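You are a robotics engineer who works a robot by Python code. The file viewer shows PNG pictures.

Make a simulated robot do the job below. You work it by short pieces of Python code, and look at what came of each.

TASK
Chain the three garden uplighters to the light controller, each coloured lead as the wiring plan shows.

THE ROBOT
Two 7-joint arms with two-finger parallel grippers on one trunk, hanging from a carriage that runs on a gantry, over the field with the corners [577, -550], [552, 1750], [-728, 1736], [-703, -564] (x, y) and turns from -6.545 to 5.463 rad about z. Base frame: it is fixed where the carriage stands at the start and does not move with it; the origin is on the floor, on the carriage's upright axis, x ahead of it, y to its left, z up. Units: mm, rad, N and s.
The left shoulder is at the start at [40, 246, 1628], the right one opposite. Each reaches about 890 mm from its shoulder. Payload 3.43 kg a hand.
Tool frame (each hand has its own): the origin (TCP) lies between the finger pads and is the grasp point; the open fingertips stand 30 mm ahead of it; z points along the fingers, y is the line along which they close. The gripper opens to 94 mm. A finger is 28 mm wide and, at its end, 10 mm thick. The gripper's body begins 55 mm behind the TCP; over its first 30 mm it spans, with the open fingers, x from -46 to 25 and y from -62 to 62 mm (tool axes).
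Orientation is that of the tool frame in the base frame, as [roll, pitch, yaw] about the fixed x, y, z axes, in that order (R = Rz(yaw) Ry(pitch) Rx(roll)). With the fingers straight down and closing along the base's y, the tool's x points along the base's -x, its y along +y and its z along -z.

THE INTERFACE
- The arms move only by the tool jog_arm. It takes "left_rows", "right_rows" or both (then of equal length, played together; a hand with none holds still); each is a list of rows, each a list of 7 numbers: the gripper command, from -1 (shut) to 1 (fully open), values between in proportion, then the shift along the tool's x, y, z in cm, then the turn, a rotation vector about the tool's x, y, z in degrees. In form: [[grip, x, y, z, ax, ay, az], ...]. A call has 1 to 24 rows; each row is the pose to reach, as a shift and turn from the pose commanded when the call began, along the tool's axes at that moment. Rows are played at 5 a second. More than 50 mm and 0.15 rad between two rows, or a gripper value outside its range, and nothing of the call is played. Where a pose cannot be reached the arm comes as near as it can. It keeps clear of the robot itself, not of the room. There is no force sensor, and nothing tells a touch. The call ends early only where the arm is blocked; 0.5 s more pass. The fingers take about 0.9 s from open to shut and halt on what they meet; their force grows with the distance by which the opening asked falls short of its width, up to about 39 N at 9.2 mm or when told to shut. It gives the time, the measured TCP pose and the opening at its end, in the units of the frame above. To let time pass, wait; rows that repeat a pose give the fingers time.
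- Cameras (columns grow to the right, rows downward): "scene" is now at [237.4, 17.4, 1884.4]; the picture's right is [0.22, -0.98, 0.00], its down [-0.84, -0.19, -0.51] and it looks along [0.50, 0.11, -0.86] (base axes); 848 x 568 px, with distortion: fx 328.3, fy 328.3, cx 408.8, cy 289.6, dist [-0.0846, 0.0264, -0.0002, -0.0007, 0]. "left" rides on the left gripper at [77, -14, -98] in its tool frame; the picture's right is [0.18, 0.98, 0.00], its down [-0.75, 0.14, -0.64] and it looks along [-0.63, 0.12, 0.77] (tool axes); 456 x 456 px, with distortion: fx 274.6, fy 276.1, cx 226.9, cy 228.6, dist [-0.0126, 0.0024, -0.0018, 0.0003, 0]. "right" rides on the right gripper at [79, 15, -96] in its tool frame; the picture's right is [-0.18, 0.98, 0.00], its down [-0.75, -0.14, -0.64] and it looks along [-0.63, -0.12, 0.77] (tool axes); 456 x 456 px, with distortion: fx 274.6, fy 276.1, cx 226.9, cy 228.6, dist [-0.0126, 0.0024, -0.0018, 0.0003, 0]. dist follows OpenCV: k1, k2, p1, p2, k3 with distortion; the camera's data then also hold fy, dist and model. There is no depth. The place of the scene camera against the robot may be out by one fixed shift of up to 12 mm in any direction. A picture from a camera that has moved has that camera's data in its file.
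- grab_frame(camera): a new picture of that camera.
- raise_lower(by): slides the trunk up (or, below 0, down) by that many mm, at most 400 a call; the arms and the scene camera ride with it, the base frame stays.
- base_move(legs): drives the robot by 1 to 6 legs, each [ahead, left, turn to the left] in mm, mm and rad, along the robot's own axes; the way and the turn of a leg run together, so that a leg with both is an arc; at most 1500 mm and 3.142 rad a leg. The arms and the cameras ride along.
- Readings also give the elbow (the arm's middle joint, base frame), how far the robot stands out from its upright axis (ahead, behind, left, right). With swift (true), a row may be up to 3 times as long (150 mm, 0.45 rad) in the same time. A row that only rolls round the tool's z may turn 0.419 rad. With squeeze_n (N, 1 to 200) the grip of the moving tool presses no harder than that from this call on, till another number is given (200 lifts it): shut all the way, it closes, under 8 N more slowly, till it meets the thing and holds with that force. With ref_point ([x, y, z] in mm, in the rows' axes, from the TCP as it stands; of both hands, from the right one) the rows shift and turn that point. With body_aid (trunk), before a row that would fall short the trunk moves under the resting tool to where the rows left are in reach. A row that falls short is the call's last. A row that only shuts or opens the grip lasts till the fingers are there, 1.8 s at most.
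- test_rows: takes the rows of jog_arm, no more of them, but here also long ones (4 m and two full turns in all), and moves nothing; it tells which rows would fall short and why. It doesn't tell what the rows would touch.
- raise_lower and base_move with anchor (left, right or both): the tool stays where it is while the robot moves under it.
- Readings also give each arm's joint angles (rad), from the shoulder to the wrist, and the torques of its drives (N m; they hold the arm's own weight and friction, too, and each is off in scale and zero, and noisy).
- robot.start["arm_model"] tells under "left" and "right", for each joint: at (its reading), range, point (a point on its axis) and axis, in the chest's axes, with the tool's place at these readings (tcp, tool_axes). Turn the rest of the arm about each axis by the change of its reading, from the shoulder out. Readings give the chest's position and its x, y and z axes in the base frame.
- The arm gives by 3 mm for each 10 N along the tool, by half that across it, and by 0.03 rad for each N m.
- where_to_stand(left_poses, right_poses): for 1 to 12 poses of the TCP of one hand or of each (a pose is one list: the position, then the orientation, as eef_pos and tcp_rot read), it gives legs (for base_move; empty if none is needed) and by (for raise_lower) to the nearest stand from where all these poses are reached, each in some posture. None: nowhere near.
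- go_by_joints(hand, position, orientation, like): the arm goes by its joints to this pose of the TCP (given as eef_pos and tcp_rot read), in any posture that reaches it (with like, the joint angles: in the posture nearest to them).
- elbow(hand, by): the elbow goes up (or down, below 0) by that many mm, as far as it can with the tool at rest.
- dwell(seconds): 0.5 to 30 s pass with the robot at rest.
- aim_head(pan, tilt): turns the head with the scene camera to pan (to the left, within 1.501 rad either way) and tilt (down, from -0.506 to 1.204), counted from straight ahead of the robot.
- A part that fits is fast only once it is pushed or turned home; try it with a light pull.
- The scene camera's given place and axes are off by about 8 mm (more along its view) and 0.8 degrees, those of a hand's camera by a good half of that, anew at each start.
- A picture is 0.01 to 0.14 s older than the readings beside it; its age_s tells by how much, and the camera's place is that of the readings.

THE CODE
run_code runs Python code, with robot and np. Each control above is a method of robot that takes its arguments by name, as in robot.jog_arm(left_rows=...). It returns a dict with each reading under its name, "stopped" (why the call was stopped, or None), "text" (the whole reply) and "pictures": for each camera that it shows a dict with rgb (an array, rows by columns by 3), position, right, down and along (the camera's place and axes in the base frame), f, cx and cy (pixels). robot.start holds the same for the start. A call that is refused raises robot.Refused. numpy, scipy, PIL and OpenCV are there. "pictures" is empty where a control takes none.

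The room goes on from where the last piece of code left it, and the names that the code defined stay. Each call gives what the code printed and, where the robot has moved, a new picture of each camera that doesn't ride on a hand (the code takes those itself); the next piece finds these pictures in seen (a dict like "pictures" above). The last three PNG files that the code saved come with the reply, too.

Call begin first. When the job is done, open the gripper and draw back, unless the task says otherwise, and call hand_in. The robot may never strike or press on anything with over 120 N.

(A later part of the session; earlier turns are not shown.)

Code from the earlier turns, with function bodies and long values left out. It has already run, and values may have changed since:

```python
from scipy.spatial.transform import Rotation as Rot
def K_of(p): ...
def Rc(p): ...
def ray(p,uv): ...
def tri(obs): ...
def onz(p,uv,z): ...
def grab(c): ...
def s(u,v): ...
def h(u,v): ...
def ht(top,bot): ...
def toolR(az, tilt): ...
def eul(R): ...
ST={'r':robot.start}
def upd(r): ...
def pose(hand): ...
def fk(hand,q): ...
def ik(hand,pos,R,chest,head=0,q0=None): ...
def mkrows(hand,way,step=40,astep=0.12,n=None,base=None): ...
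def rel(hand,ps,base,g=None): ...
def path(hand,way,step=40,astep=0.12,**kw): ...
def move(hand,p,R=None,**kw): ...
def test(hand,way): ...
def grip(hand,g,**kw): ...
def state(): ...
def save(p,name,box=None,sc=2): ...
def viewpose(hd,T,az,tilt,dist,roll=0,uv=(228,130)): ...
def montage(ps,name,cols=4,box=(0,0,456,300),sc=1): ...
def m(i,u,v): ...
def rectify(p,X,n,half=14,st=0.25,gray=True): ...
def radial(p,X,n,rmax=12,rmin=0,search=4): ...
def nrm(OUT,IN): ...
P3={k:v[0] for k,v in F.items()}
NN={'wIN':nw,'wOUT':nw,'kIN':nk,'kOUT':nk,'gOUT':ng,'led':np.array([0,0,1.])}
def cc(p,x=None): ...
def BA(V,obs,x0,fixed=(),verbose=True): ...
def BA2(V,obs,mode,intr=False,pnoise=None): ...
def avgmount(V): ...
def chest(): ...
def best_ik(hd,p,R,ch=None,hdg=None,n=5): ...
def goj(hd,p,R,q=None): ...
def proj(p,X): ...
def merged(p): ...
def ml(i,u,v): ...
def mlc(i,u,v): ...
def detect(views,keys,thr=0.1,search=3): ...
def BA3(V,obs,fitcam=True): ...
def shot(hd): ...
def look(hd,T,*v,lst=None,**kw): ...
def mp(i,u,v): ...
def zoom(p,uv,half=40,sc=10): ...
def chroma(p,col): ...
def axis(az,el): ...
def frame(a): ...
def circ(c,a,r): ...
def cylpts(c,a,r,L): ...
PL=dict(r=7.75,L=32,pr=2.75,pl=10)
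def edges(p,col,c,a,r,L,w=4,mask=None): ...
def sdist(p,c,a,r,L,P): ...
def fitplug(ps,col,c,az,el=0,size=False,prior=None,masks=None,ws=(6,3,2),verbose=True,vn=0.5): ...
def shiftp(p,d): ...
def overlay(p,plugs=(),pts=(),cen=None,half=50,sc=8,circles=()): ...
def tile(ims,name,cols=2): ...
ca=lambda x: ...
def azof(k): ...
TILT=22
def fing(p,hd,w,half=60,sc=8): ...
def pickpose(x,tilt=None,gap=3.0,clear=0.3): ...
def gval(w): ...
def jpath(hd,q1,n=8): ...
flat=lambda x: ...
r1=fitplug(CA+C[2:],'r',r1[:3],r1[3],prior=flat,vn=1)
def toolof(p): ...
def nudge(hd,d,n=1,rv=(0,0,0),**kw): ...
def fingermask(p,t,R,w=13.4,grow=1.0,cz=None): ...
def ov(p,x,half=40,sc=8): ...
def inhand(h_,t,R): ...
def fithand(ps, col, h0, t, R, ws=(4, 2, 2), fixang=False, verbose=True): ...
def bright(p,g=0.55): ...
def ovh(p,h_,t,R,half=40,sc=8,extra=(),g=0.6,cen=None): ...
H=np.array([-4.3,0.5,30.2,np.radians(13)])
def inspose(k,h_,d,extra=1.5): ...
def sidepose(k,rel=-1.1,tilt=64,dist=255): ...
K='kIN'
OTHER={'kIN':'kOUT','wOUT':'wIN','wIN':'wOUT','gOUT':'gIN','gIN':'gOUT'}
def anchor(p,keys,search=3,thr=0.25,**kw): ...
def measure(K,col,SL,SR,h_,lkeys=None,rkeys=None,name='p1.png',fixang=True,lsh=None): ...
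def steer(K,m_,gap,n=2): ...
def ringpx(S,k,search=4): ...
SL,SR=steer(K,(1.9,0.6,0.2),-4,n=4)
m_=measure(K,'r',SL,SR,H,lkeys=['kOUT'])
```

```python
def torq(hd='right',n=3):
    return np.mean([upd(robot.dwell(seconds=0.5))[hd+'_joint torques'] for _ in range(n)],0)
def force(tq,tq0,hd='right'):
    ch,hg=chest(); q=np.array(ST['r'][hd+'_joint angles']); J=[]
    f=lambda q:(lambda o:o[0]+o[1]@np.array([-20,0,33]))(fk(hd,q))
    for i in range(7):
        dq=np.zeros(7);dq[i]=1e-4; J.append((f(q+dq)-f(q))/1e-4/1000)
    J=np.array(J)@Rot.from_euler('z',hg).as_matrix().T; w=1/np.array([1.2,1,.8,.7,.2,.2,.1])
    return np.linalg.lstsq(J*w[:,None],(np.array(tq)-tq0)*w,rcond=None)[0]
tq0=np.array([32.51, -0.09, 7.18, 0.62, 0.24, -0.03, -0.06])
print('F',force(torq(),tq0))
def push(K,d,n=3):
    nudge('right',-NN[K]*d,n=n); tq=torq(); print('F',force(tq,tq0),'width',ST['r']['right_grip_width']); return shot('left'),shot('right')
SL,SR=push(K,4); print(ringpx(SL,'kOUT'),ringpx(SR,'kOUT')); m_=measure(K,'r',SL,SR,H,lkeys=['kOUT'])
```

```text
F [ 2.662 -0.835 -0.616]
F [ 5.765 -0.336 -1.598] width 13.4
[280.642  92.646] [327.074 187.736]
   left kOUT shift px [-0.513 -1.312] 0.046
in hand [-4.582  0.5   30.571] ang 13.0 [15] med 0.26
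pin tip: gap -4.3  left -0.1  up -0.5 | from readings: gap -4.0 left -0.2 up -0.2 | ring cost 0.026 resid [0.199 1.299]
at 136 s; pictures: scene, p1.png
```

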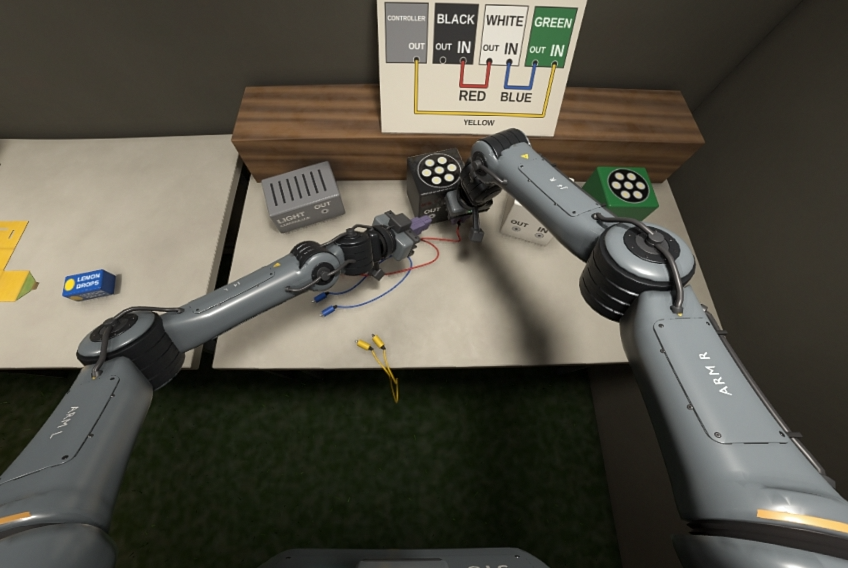

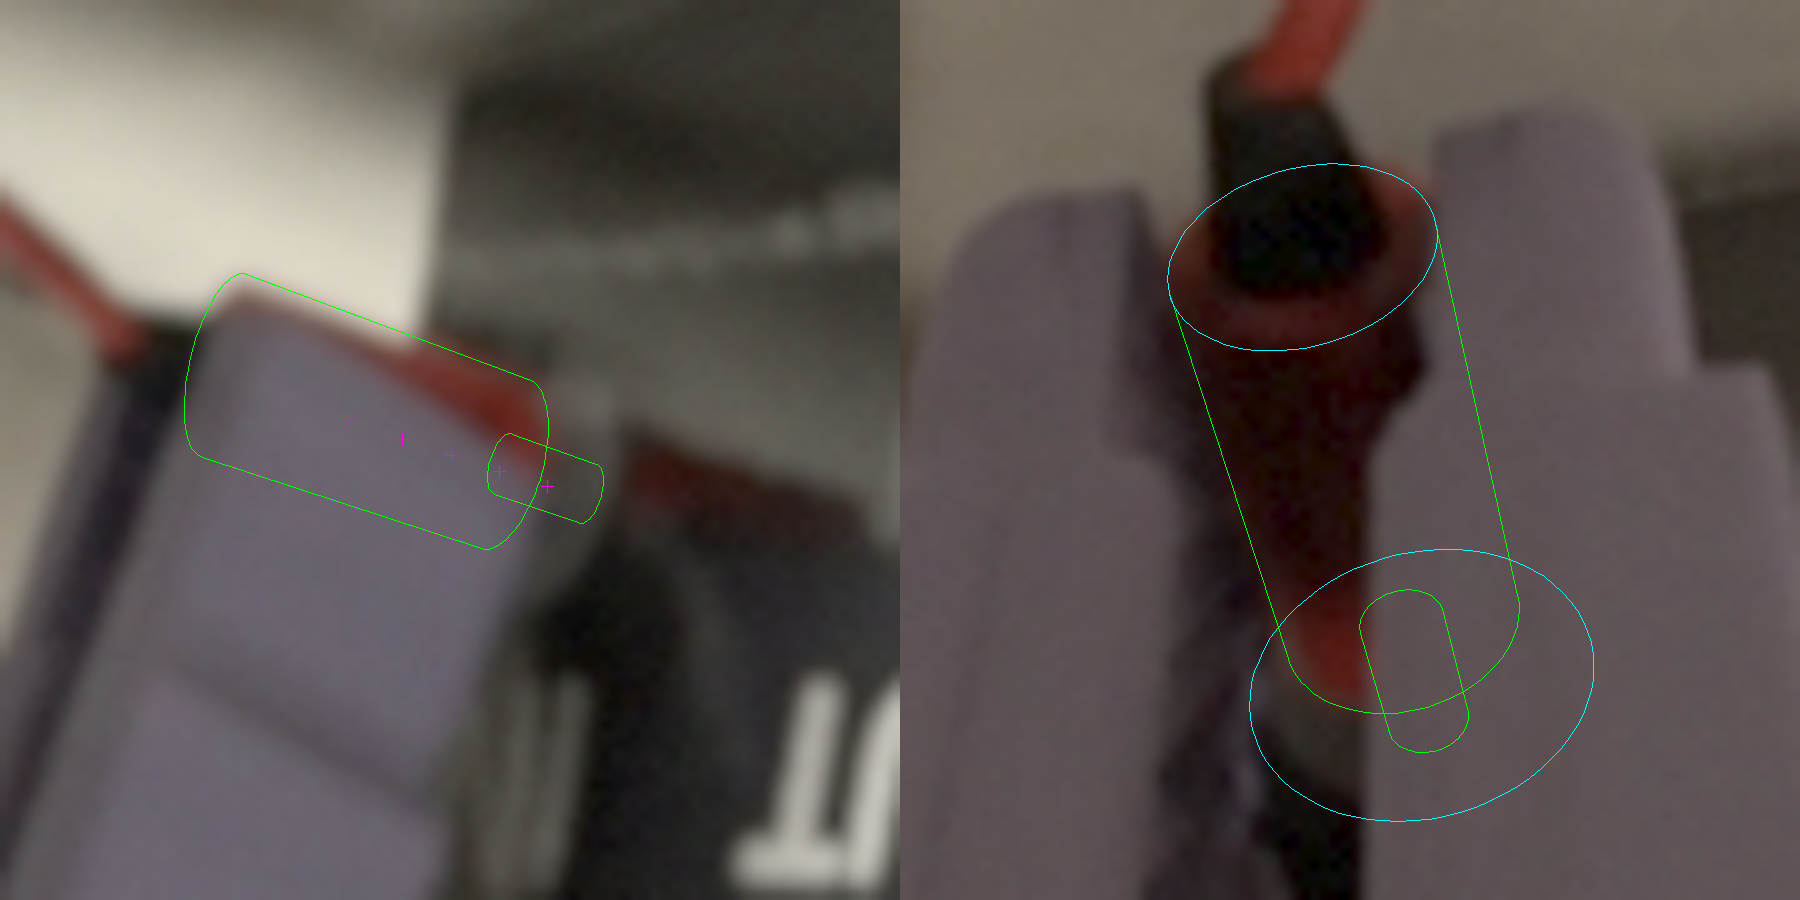

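```python
print(ringpx(SL,'kOUT'),ringpx(SL,'wOUT'),ringpx(SR,'kOUT'))
for i in range(2):
    SL,SR=push(K,3); print(ringpx(SL,'kOUT'),ringpx(SL,'wOUT'),ringpx(SR,'kOUT')); m_=measure(K,'r',SL,SR,H,lkeys=['kOUT'])
```

```text
[280.642  92.646] [102.795  90.497] [327.074 187.736]
F [ 7.489  0.74  -2.205] width 13.4
[281.202  93.089] [103.226  90.709] [327.398 186.792]
   left kOUT shift px [-0.42  -1.181] 0.049
in hand [-3.657  0.5   31.143] ang 13.0 [16] med 0.32
pin tip: gap -5.1  left -0.1  up -0.7 | from readings: gap -5.4 left 0.0 up 0.4 | ring cost 0.029 resid [0.261 1.703]
F [ 5.922  0.682 -1.636] width 13.4
[280.914  92.689] [102.864  90.448] [328.084 181.976]
   left kOUT shift px [-0.483 -1.131] 0.052
in hand [-2.851  0.5   30.629] ang 13.0 [14] med 0.15
pin tip: gap -7.9  left -0.2  up -1.0 | from readings: gap -9.3 left -0.3 up -0.2 | ring cost 0.037 resid [0.532 3.468]
at 141 s; pictures: scene, p1.png
```

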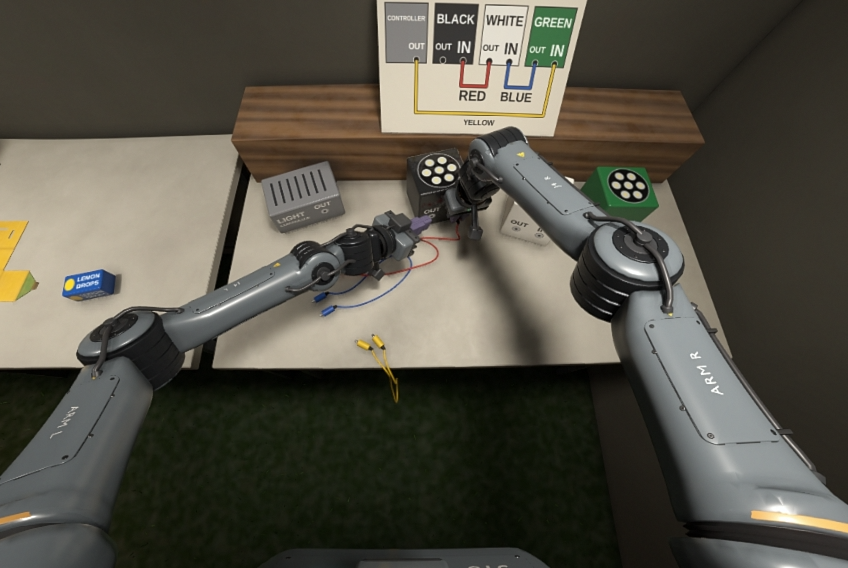

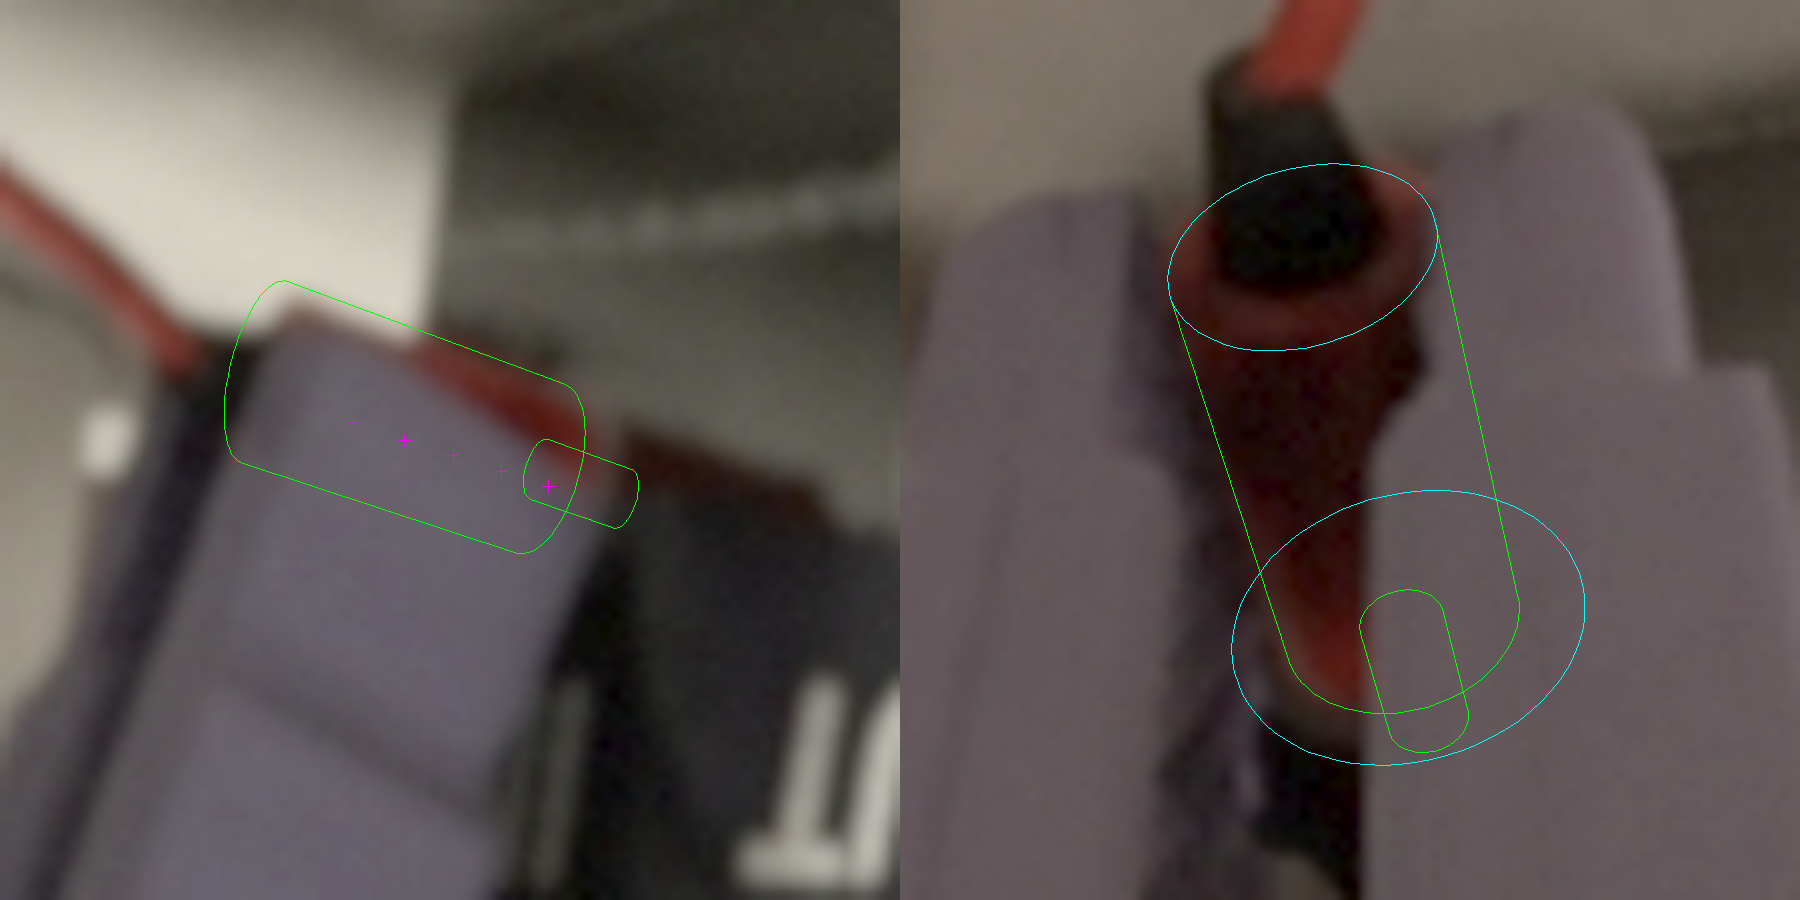

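```python
def rep():
    t,R=toolof(SR); print('   kOUT-wOUT',ringpx(SL,'kOUT')-ringpx(SL,'wOUT'),'R ring',ringpx(SR,'kOUT'),'along',round((t-P3[K])@NN[K],1))
rep()
SL,SR=push(K,2); rep()
for d in (-4,-3,-2):
    SL,SR=push(K,d,n=2); rep()
tile([zoom(bright(SL),(228,98),45,10),zoom(bright(SR),(215,175),45,10)],'p1.png')
```

```text
kOUT-wOUT [178.05    2.241] R ring [328.084 181.976] along 25.1
F [ 9.534  0.61  -3.031] width 13.4
   kOUT-wOUT [177.928   2.616] R ring [328.116 182.   ] along 24.1
F [ 2.976  0.218 -0.457] width 13.4
   kOUT-wOUT [178.029   1.855] R ring [328.194 181.997] along 25.3
F [-1.183 -0.865  0.179] width 13.4
   kOUT-wOUT [178.042   1.379] R ring [328.119 182.138] along 25.5
F [-3.868 -0.942  0.224] width 13.4
   kOUT-wOUT [178.069   1.069] R ring [328.074 182.209] along 25.1
at 150 s; pictures: scene, p1.png
```

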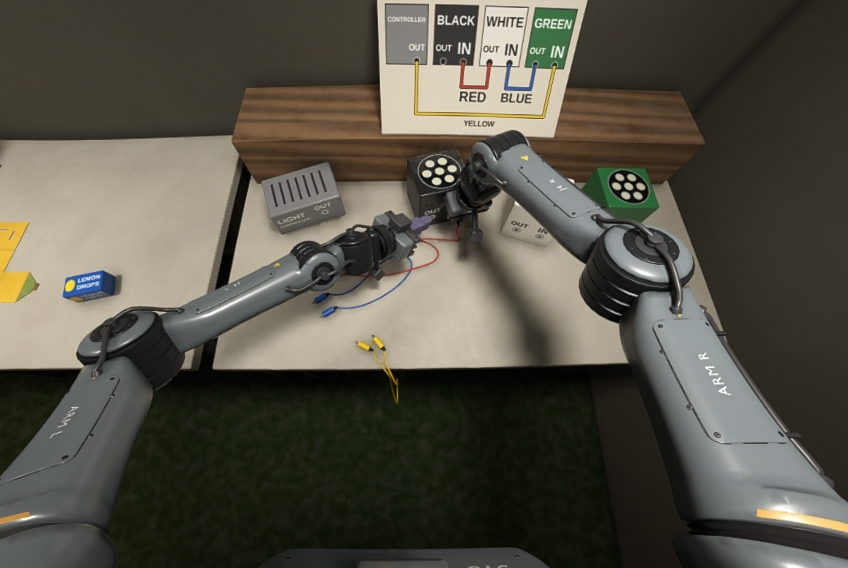

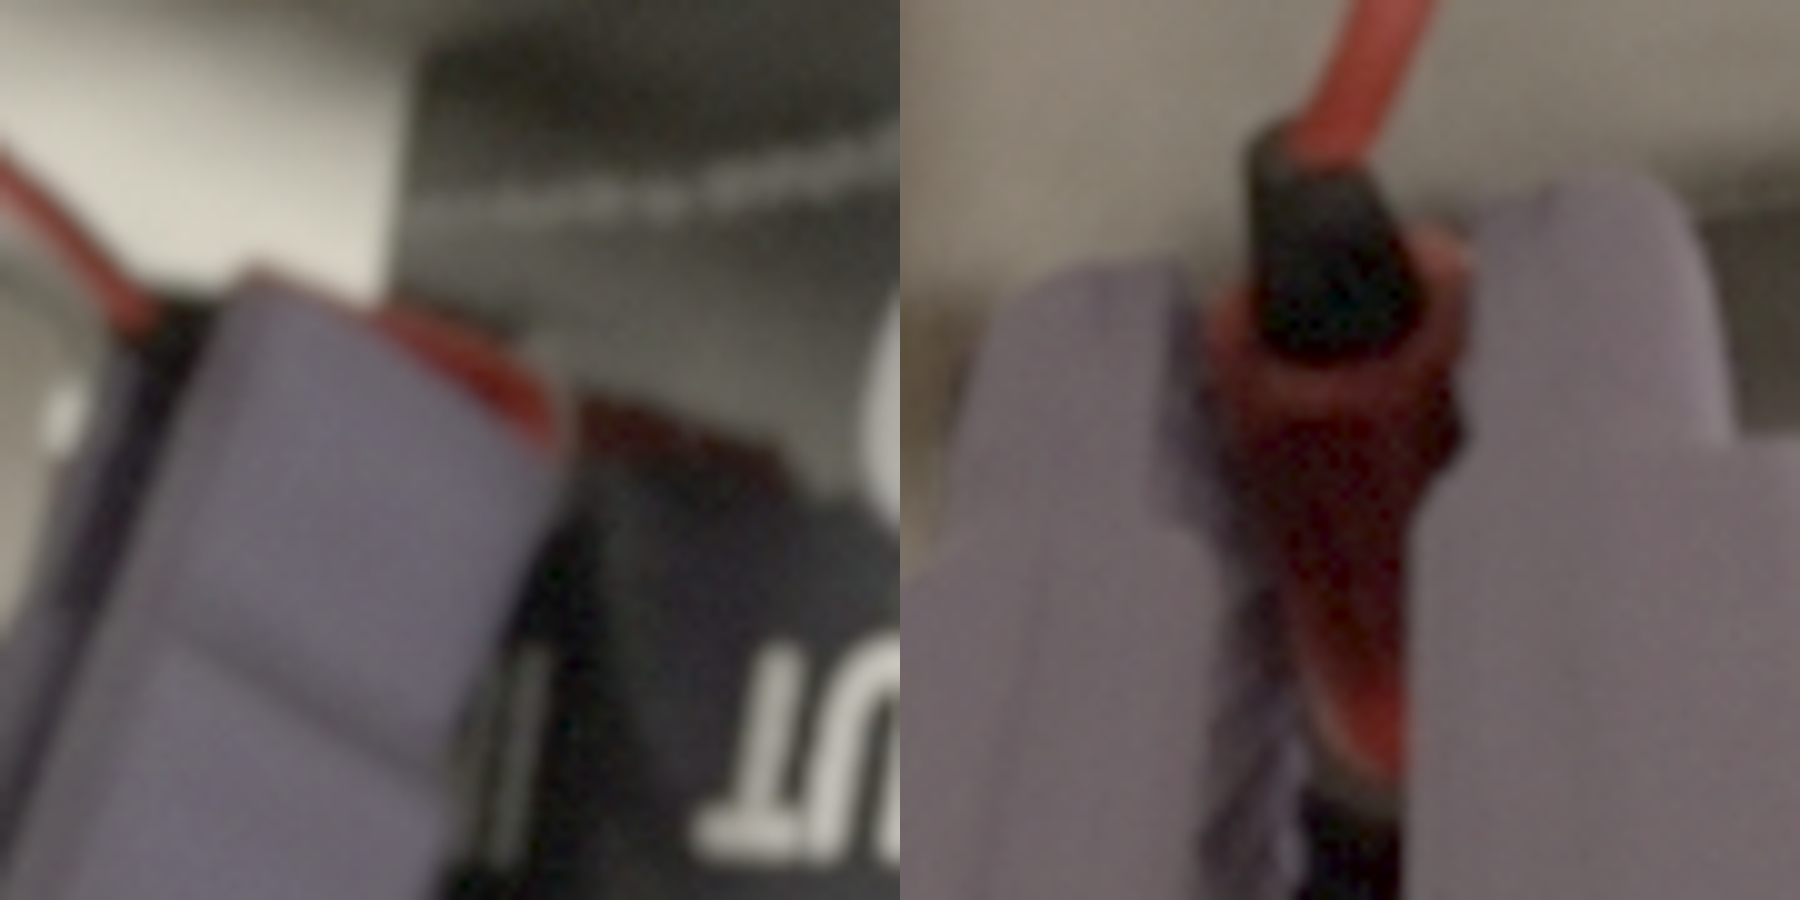

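```python
nudge('right',-NN[K]*2.7,n=2); print(force(torq(n=2),tq0))
print(grip('right',gval(32)))
nudge('right',NN[K]*10+[0,0,25],n=3); nudge('right',NN[K]*35+[0,0,35],n=3); upd(robot.dwell(seconds=0.5))
SL=shot('left');SR=shot('right')
def seatcheck(K,col,ps,name='p1.png',keys=None):
    ims=[];qs=[]
    for p in ps:
        q=anchor(p,keys or [OTHER[K]]) if (keys or K in OTHER) else cc(p); qs.append(q)
        ims.append(overlay(bright(q,.7),[(P3[K]+NN[K]*PL['L']/2,-NN[K])],half=40,sc=10,circles=[(P3[K],NN[K],10.5)]))
    x=fitplug(qs,col,P3[K]+NN[K]*PL['L']/2,azof(K),0,ws=(3,2),vn=0.2)
    print('front face gap',round((x[:3]-P3[K])@NN[K]-PL['L']/2,2)); tile(ims,name)
seatcheck(K,'r',[SL,SR]); state()
```

```text
[ 0.783 -0.053 -1.649]
31.5
   left kOUT shift px [ 0.366 -0.403] 0.025
   right kOUT shift px [-1.337 -0.385] 0.027
plug c [ 963.969 -130.004  895.282] az 0.279 el 0.042 r 7.01 L 27.60 n [47, 49] med 0.31 shifts [ 0.005 -0.007 -0.006  0.008]
front face gap 0.84
time 155.1; robot x, y, heading [271.8, -0.6, 0.0]; chest position [273.5, 0.2, 1366.6]; stands out [670.0, 94.0, 443.0, 415.0]; 
left [888.4, -31.1, 971.8] [-3.139, 1.119, 2.305] 0.1 q [0.888, 0.457, -1.421, 1.403, -0.103, -0.215, 1.049] elb [563.3, 367.6, 1168.3]
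right [910.2, -147.4, 981.1] [-3.14, 0.256, -2.873] 31.5 q [1.354, 0.384, -1.592, 1.114, -1.154, -0.243, 1.976] elb [634.2, -346.3, 1292.2]
at 155 s; pictures: scene, p1.png
```

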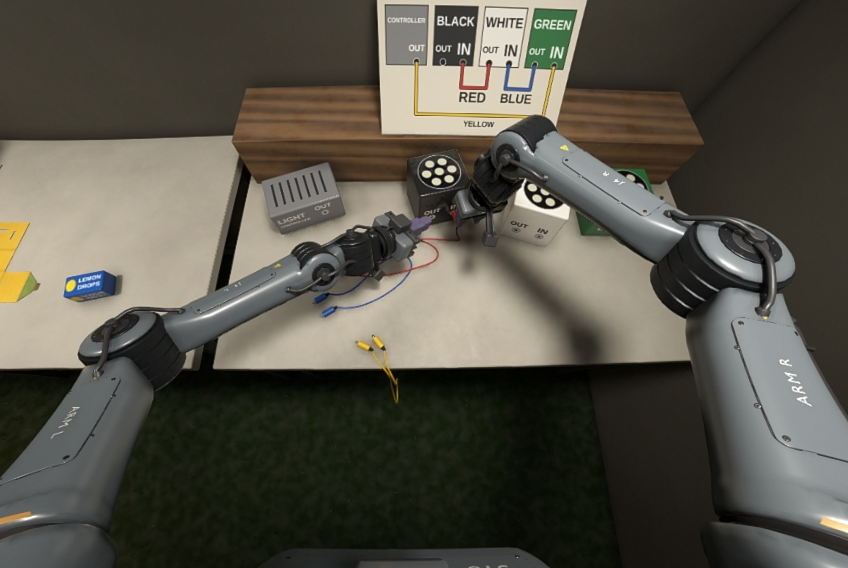

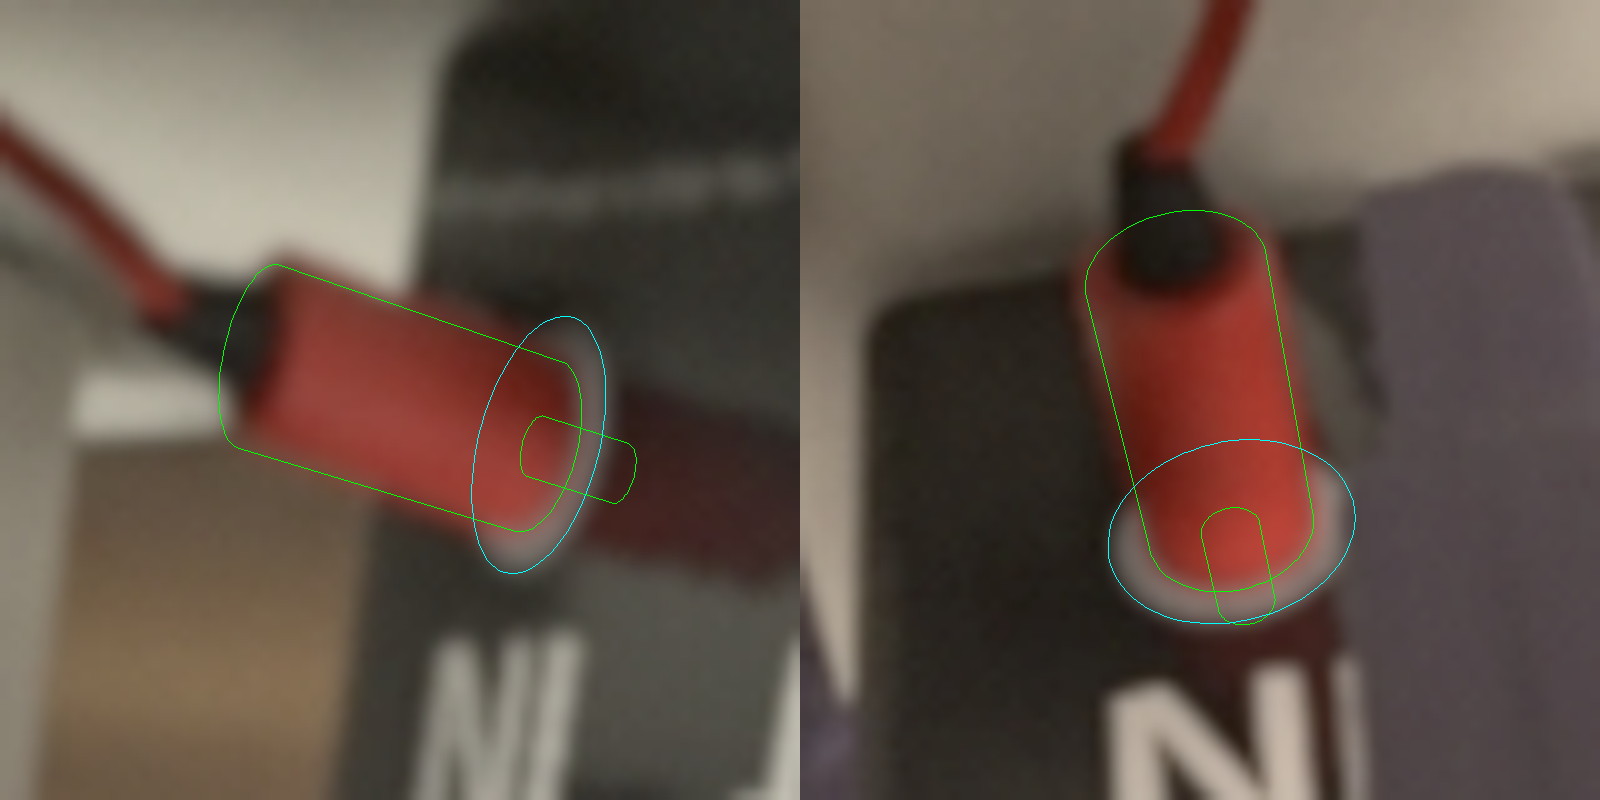

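```python
def tuck_left():
    t,R=pose('left'); ch,hg=chest(); Rh=Rot.from_euler('z',hg).as_matrix()
    way=[(t-R[:,2]*70+[0,0,30],R),(ch*[1,1,0]+Rh@np.array([400,400,1100]),toolR(hg-0.6,48))]
    tx=test('left',way); 
    if not tx.startswith('every'): print(tx)
    return path('left',way)
tuck_left()
move('right',[850,-120,1010],toolR(0.8,TILT))
r=upd(robot.base_move(legs=[[0,0,0.45]])); state()
t,R=pickpose(r1,clear=0); way=[(t+[0,0,120],R)]; print(test('right',way+[(t,R)]))
path('right',way); upd(robot.dwell(seconds=0.5)); A=[shot('right')]
montage(A,'p1.png',cols=1,sc=2)
```

```text
time 161.5; robot x, y, heading [270.4, -1.2, 0.449]; chest position [273.9, 0.6, 1362.8]; stands out [613.0, 94.0, 646.0, 481.0]; 
left [458.5, 530.6, 1099.3] [3.14, 0.842, 2.992] 0.1 q [0.899, 1.869, -1.377, 2.244, -0.283, 0.087, 1.316] elb [11.7, 517.7, 1411.9]
right [844.4, 146.4, 1012.3] [3.141, 0.377, -1.89] 31.5 q [1.388, 0.59, -1.613, 1.534, -1.04, -0.185, 1.644] elb [748.8, -222.3, 1307.3]
every row is in reach
at 163 s; pictures: scene, p1.png
```

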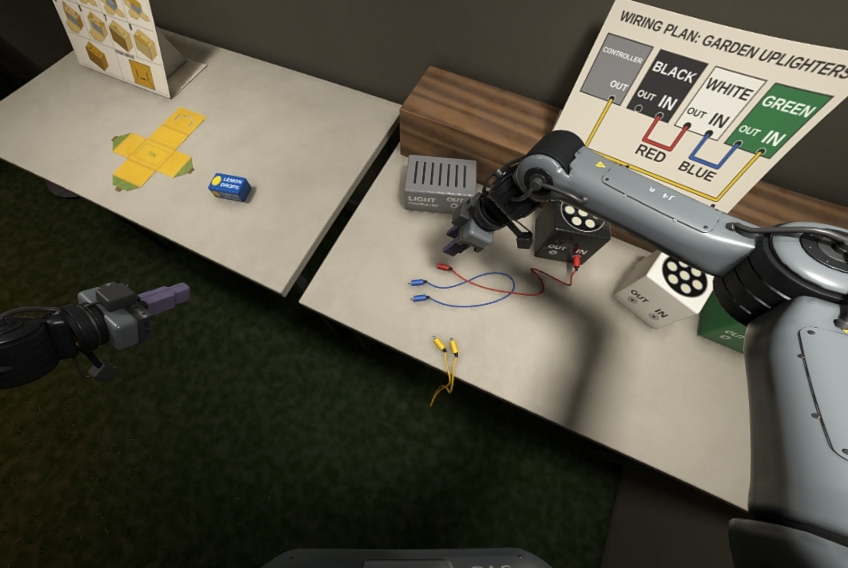

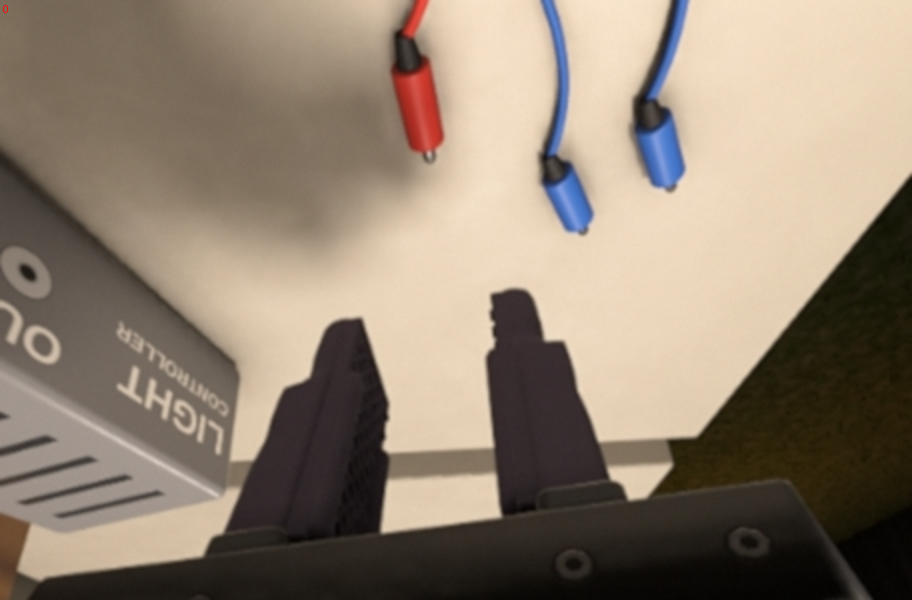

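```python
PZ=858.2
flatz=lambda x: np.array([x[4]/0.002,(x[2]-PZ)/0.1])
def hover_fit(x,col,tilt=None,hd='right',h=45,ws=(6,3,2)):
    t,R=pickpose(x,tilt,clear=0); move(hd,t+[0,0,h],R); upd(robot.dwell(seconds=0.5)); S=shot(hd)
    x=fitplug([cc(S)],col,x[:3],x[3],prior=flatz,ws=ws); return x,S
def down_and_grip(x,col,tilt=None,gap=3.0,hd='right',lift=40):
    t,R=pickpose(x,tilt,gap=gap,clear=0)
    move(hd,t+[0,0,12],R); upd(robot.dwell(seconds=0.5)); S=shot(hd); x=fitplug([cc(S)],col,x[:3],x[3],prior=flatz,ws=(4,2))
    t,R=pickpose(x,tilt,gap=gap,clear=0); nudge(hd,t-toolof(S)[0]+[0,0,-1.0],n=4); upd(robot.dwell(seconds=0.5)); S0_=shot(hd)
    print('at',toolof(S0_)[0],'wanted',t)
    print('grip',grip(hd,-1)); S1_=shot(hd)
    r=nudge(hd,[0,0,lift],n=5); upd(robot.dwell(seconds=0.5)); S2_=shot(hd); print('lifted',r[hd+'_grip_width'])
    tile([zoom(bright(s_),(215,165),55,6) for s_ in (S0_,S1_,S2_)],'p1.png',cols=3)
r1=fitplug([cc(A[0])],'r',r1[:3],r1[3],prior=flatz)
r1,S=hover_fit(r1,'r')
down_and_grip(r1,'r')
```

```text
plug c [823.09  165.382 858.192] az 1.776 el -0.000 r 7.00 L 27.60 n [64] med 0.12 shifts [-0.001 -0.017]
plug c [822.623 163.213 858.178] az 1.778 el -0.000 r 7.00 L 27.60 n [69] med 0.16 shifts [-0.003 -0.038]
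plug c [821.982 163.024 858.197] az 1.778 el -0.000 r 7.00 L 27.60 n [66] med 0.14 shifts [-0.001 -0.011]
at [825.523 149.756 883.501] wanted [824.737 149.891 884.06 ]
grip 12.7
lifted 12.7
at 170 s; pictures: scene, p1.png
```

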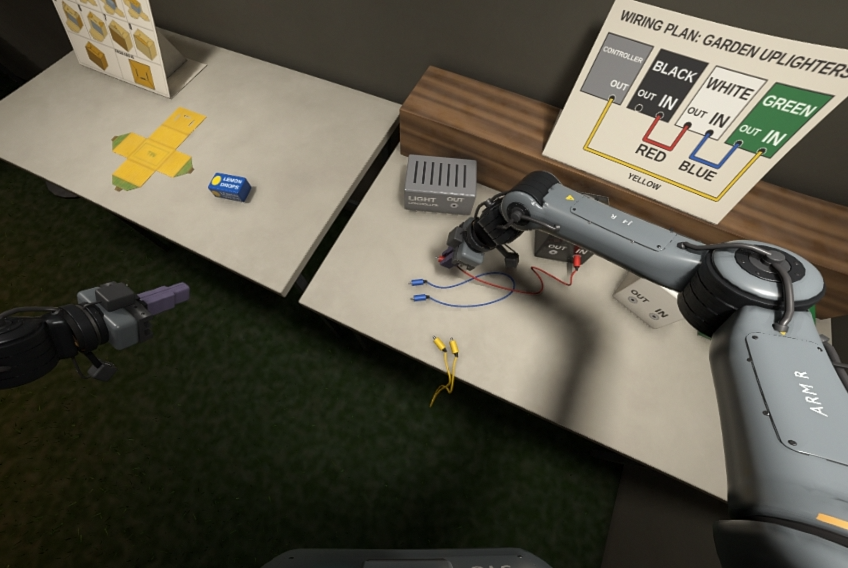

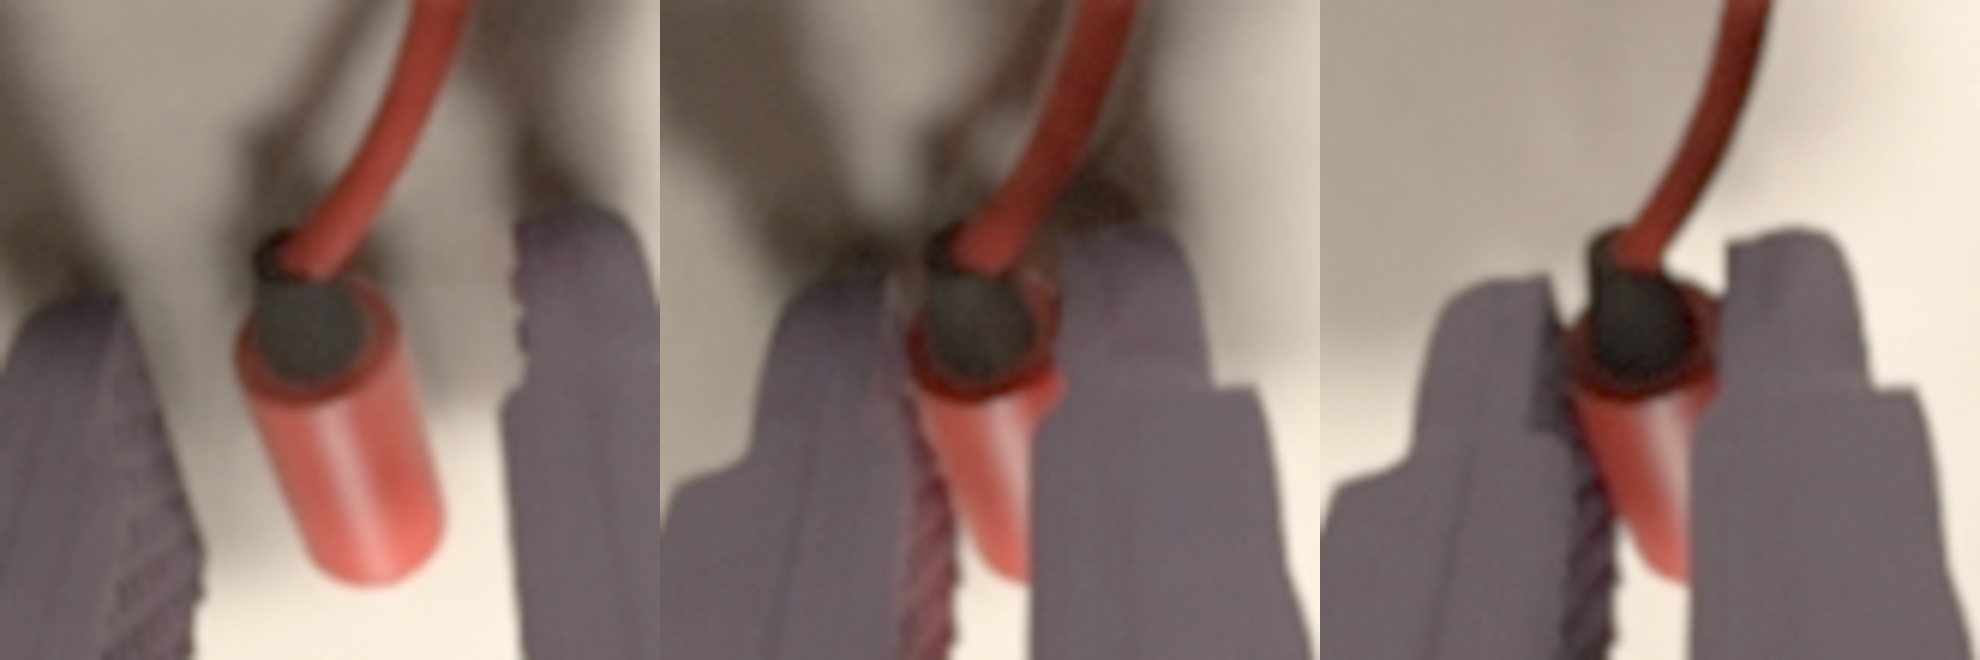

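```python
K='wOUT'; t,R=pose('right'); H=np.array([-4.5,0.5,29.5,np.radians(22)])
tp,Rp=inspose(K,H,60,extra=0); print(tp)
way=[(np.array([820,110,975]),R),(np.array([790,-60,985]),toolR(0.8,TILT))]
tx=test('right',way); print(tx)
path('right',way,step=25,astep=0.1)
r=upd(robot.base_move(legs=[[0,0,-0.45]],anchor='right'))
way=[(np.array([800,-200,980]),toolR(0.1,TILT)),(tp+[0,0,25],Rp)]
tx=test('right',way+[inspose(K,H,-10,0)]); print(tx)
if tx.startswith('every'): path('right',way,step=25,astep=0.1)
state(); save(shot('right'),'p1.png',box=(0,0,456,300))
```

```text
[ 834.001 -252.14   921.124]
every row is in reach
every row is in reach
time 180.5; robot x, y, heading [279.8, -0.8, 0.0]; chest position [273.0, -0.0, 1365.0]; stands out [587.0, 94.0, 647.0, 518.0]; 
left [669.3, 398.3, 1099.4] [3.141, 0.84, 2.541] 0.1 q [0.897, 1.866, -1.381, 2.243, -0.278, 0.086, 1.312] elb [261.5, 580.9, 1412.3]
right [833.1, -251.6, 946.0] [-3.14, 0.384, 2.831] 12.7 q [1.216, 0.726, -1.573, 1.569, -1.133, -0.604, 2.613] elb [573.5, -444.5, 1269.8]
at 180 s; pictures: scene, p1.png
```

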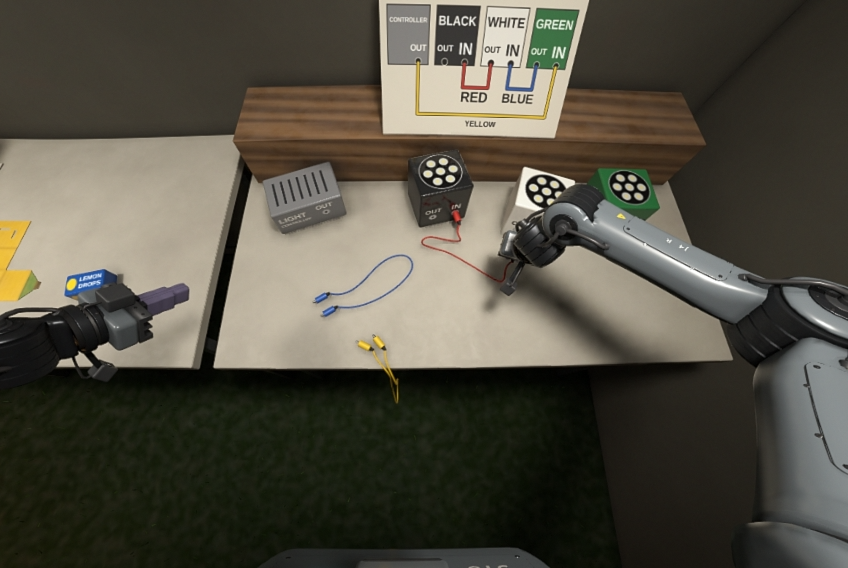

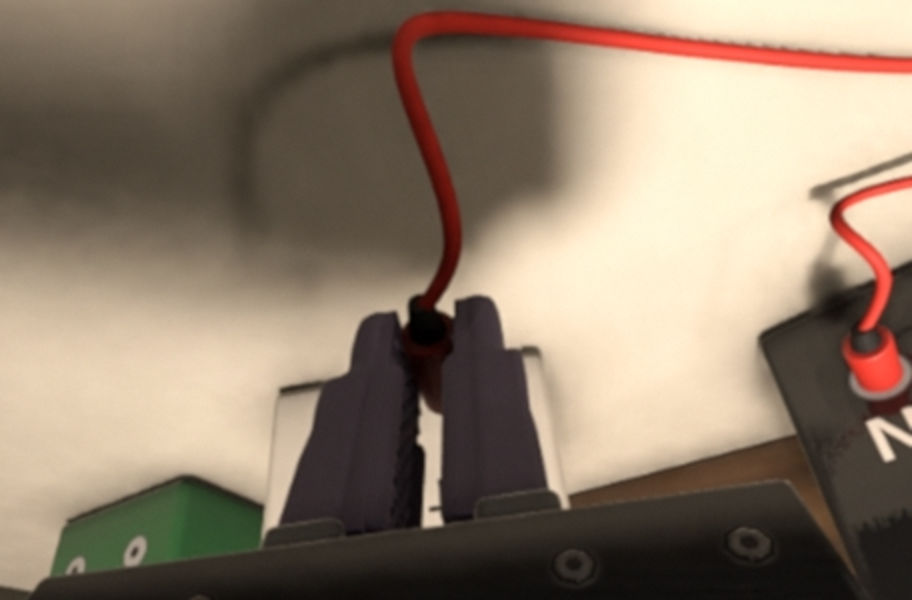

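```python
r=upd(robot.base_move(legs=[[-5,-120,0]],anchor='right'))
t,R=pose('right'); tip=t+R[:,2]*28
move('left',[740,100,1040],toolR(-1.2,58))
VF=[]; look('left',tip,azof(K)-1.35,64,255,0,lst=VF,uv=(228,100)); state()
SR=shot('right'); t,R=toolof(SR); CF=[cc(VF[0]),cc(SR)]
Hn=fithand(CF[:1],'r',H,t,R); tile([ovh(p,Hn,t,R,sc=10) for p in CF],'p1.png')
```

```text
(np.float64(-1.6612154492877673), 64, 255, 0) [ 856.509 -127.693  996.827] [1.171, 0.342, -1.543, 0.955, -0.667, 0.742, 0.649] [610.0, 215.1, 1233.0]
time 187.9; robot x, y, heading [266.6, -120.6, 0.001]; chest position [268.2, -117.7, 1362.4]; stands out [662.0, 94.0, 401.0, 426.0]; 
left [857.3, -131.4, 996.7] [-3.134, 1.124, 1.488] 0.1 q [1.171, 0.342, -1.543, 0.955, -0.667, 0.742, 0.649] elb [610.0, 215.1, 1233.0]
right [832.8, -251.1, 945.9] [3.142, 0.387, 2.833] 12.7 q [1.223, 0.422, -1.559, 1.436, -1.267, -0.663, 2.81] elb [614.6, -475.8, 1249.3]
in hand [-4.241  0.5   29.405] ang 17.4 [12] med 0.04
at 188 s; pictures: scene, p1.png
```

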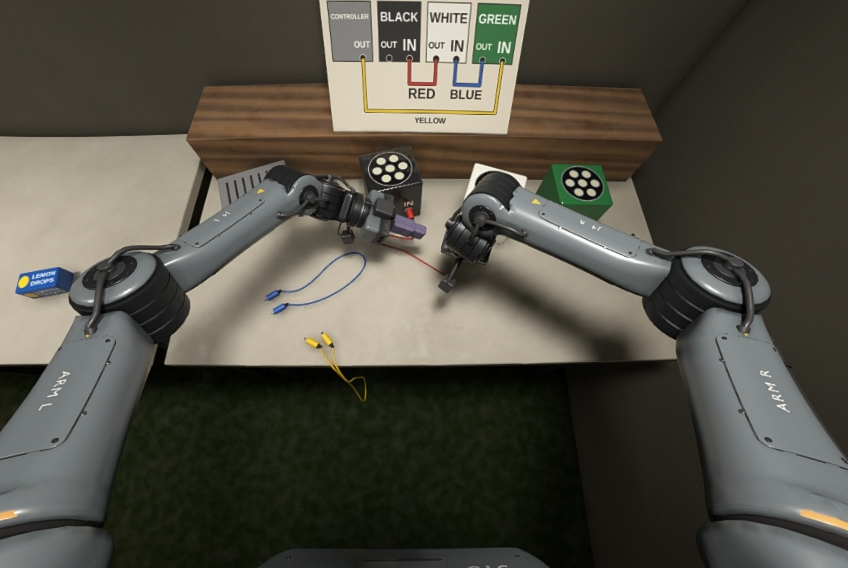

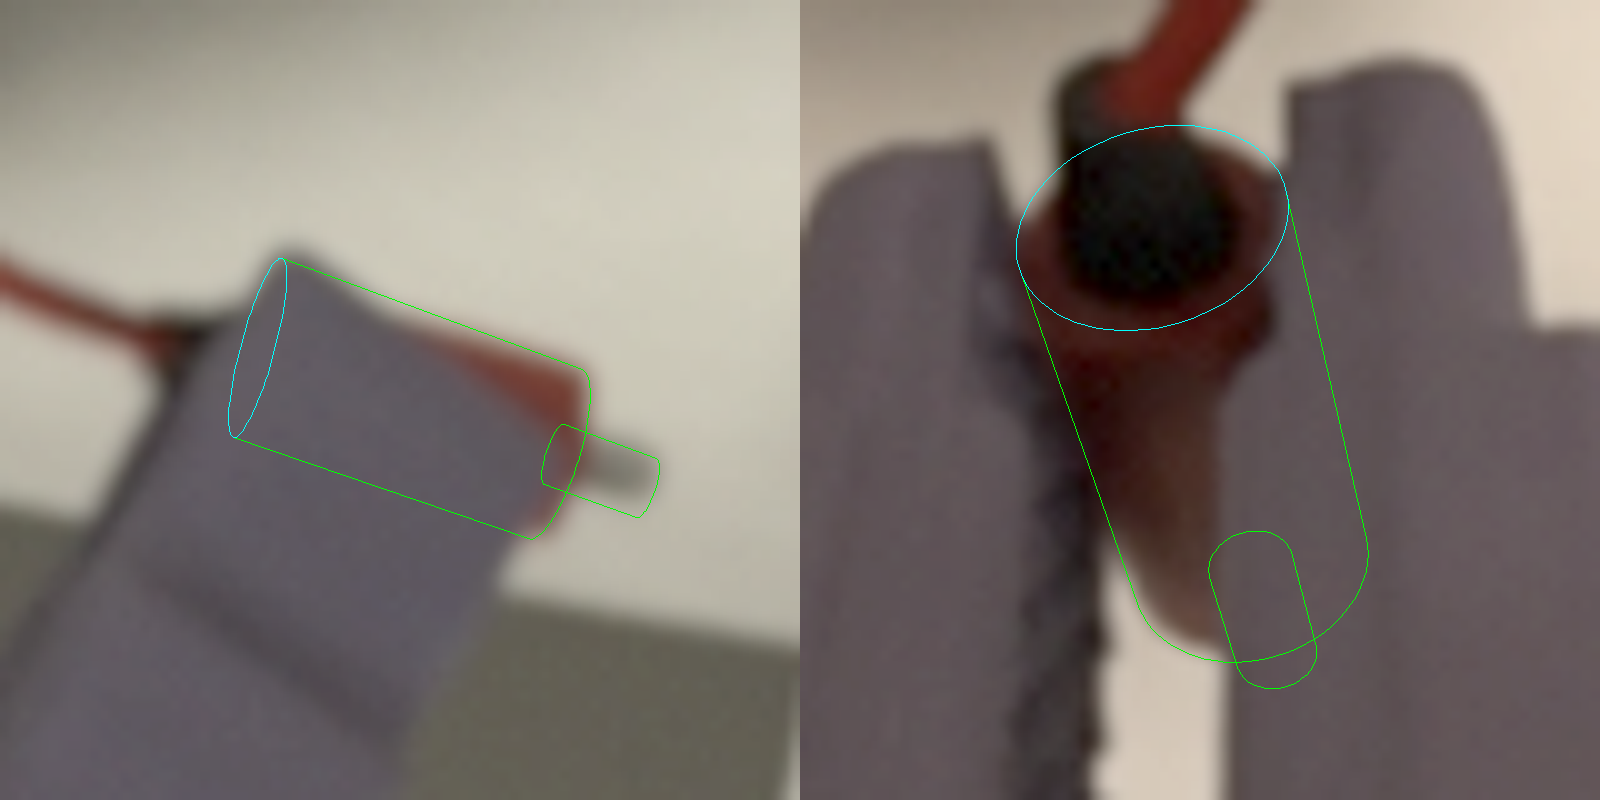

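```python
H=fithand(CF[:1],'r',[-4.3,0.5,29.4,np.radians(20.5)],t,R,fixang=True)
def approach(K,H,rel=-1.05,d=20,extra=0):
    p,Rl=sidepose(K,rel); t,R=inspose(K,H,d,extra)
    way=[(t+NN[K]*20+[0,0,5],R),(t,R)]; tx=test('right',way+[(t-NN[K]*(d+16),R)]); ty=test('left',[(p,Rl)]); print(p,tx,ty)
    if not(tx.startswith('every') and ty.startswith('every')): return None,None
    path('right',way,step=15,astep=0.08); move('left',p,Rl,step=25); upd(robot.dwell(seconds=0.5)); state()
    return shot('left'),shot('right')
SL,SR=approach(K,H,-1.05)
if SL is not None:
    montage([SL,SR],'p2.png',cols=2,sc=2); m_=measure(K,'r',SL,SR,H,lkeys=[K])
```

```text
in hand [-4.385  0.5   28.978] ang 20.5 [11] med 0.13
[ 895.466 -154.226  972.214] every row is in reach every row is in reach
time 190.7; robot x, y, heading [266.6, -120.6, 0.001]; chest position [268.2, -117.8, 1362.6]; stands out [665.0, 94.0, 399.0, 412.0]; 
left [894.2, -152.5, 971.9] [3.14, 1.114, 1.775] 0.1 q [1.058, 0.319, -1.436, 0.974, -0.489, 0.459, 0.799] elb [598.9, 206.7, 1204.9]
right [873.9, -266.6, 922.1] [-3.137, 0.358, 2.833] 12.7 q [1.211, 0.375, -1.566, 1.21, -1.148, -0.579, 2.609] elb [616.9, -458.3, 1248.4]
   left wOUT shift px [-0.295 -0.883] 0.026
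in hand [-4.009  0.5   29.464] ang 20.5 [10] med 0.15
pin tip: gap 19.4  left -0.6  up 0.2 | from readings: gap 18.8 left -1.4 up 0.6 | ring cost 0.596 resid [0.202 1.398]
at 191 s; pictures: scene, p2.png, p1.png
```

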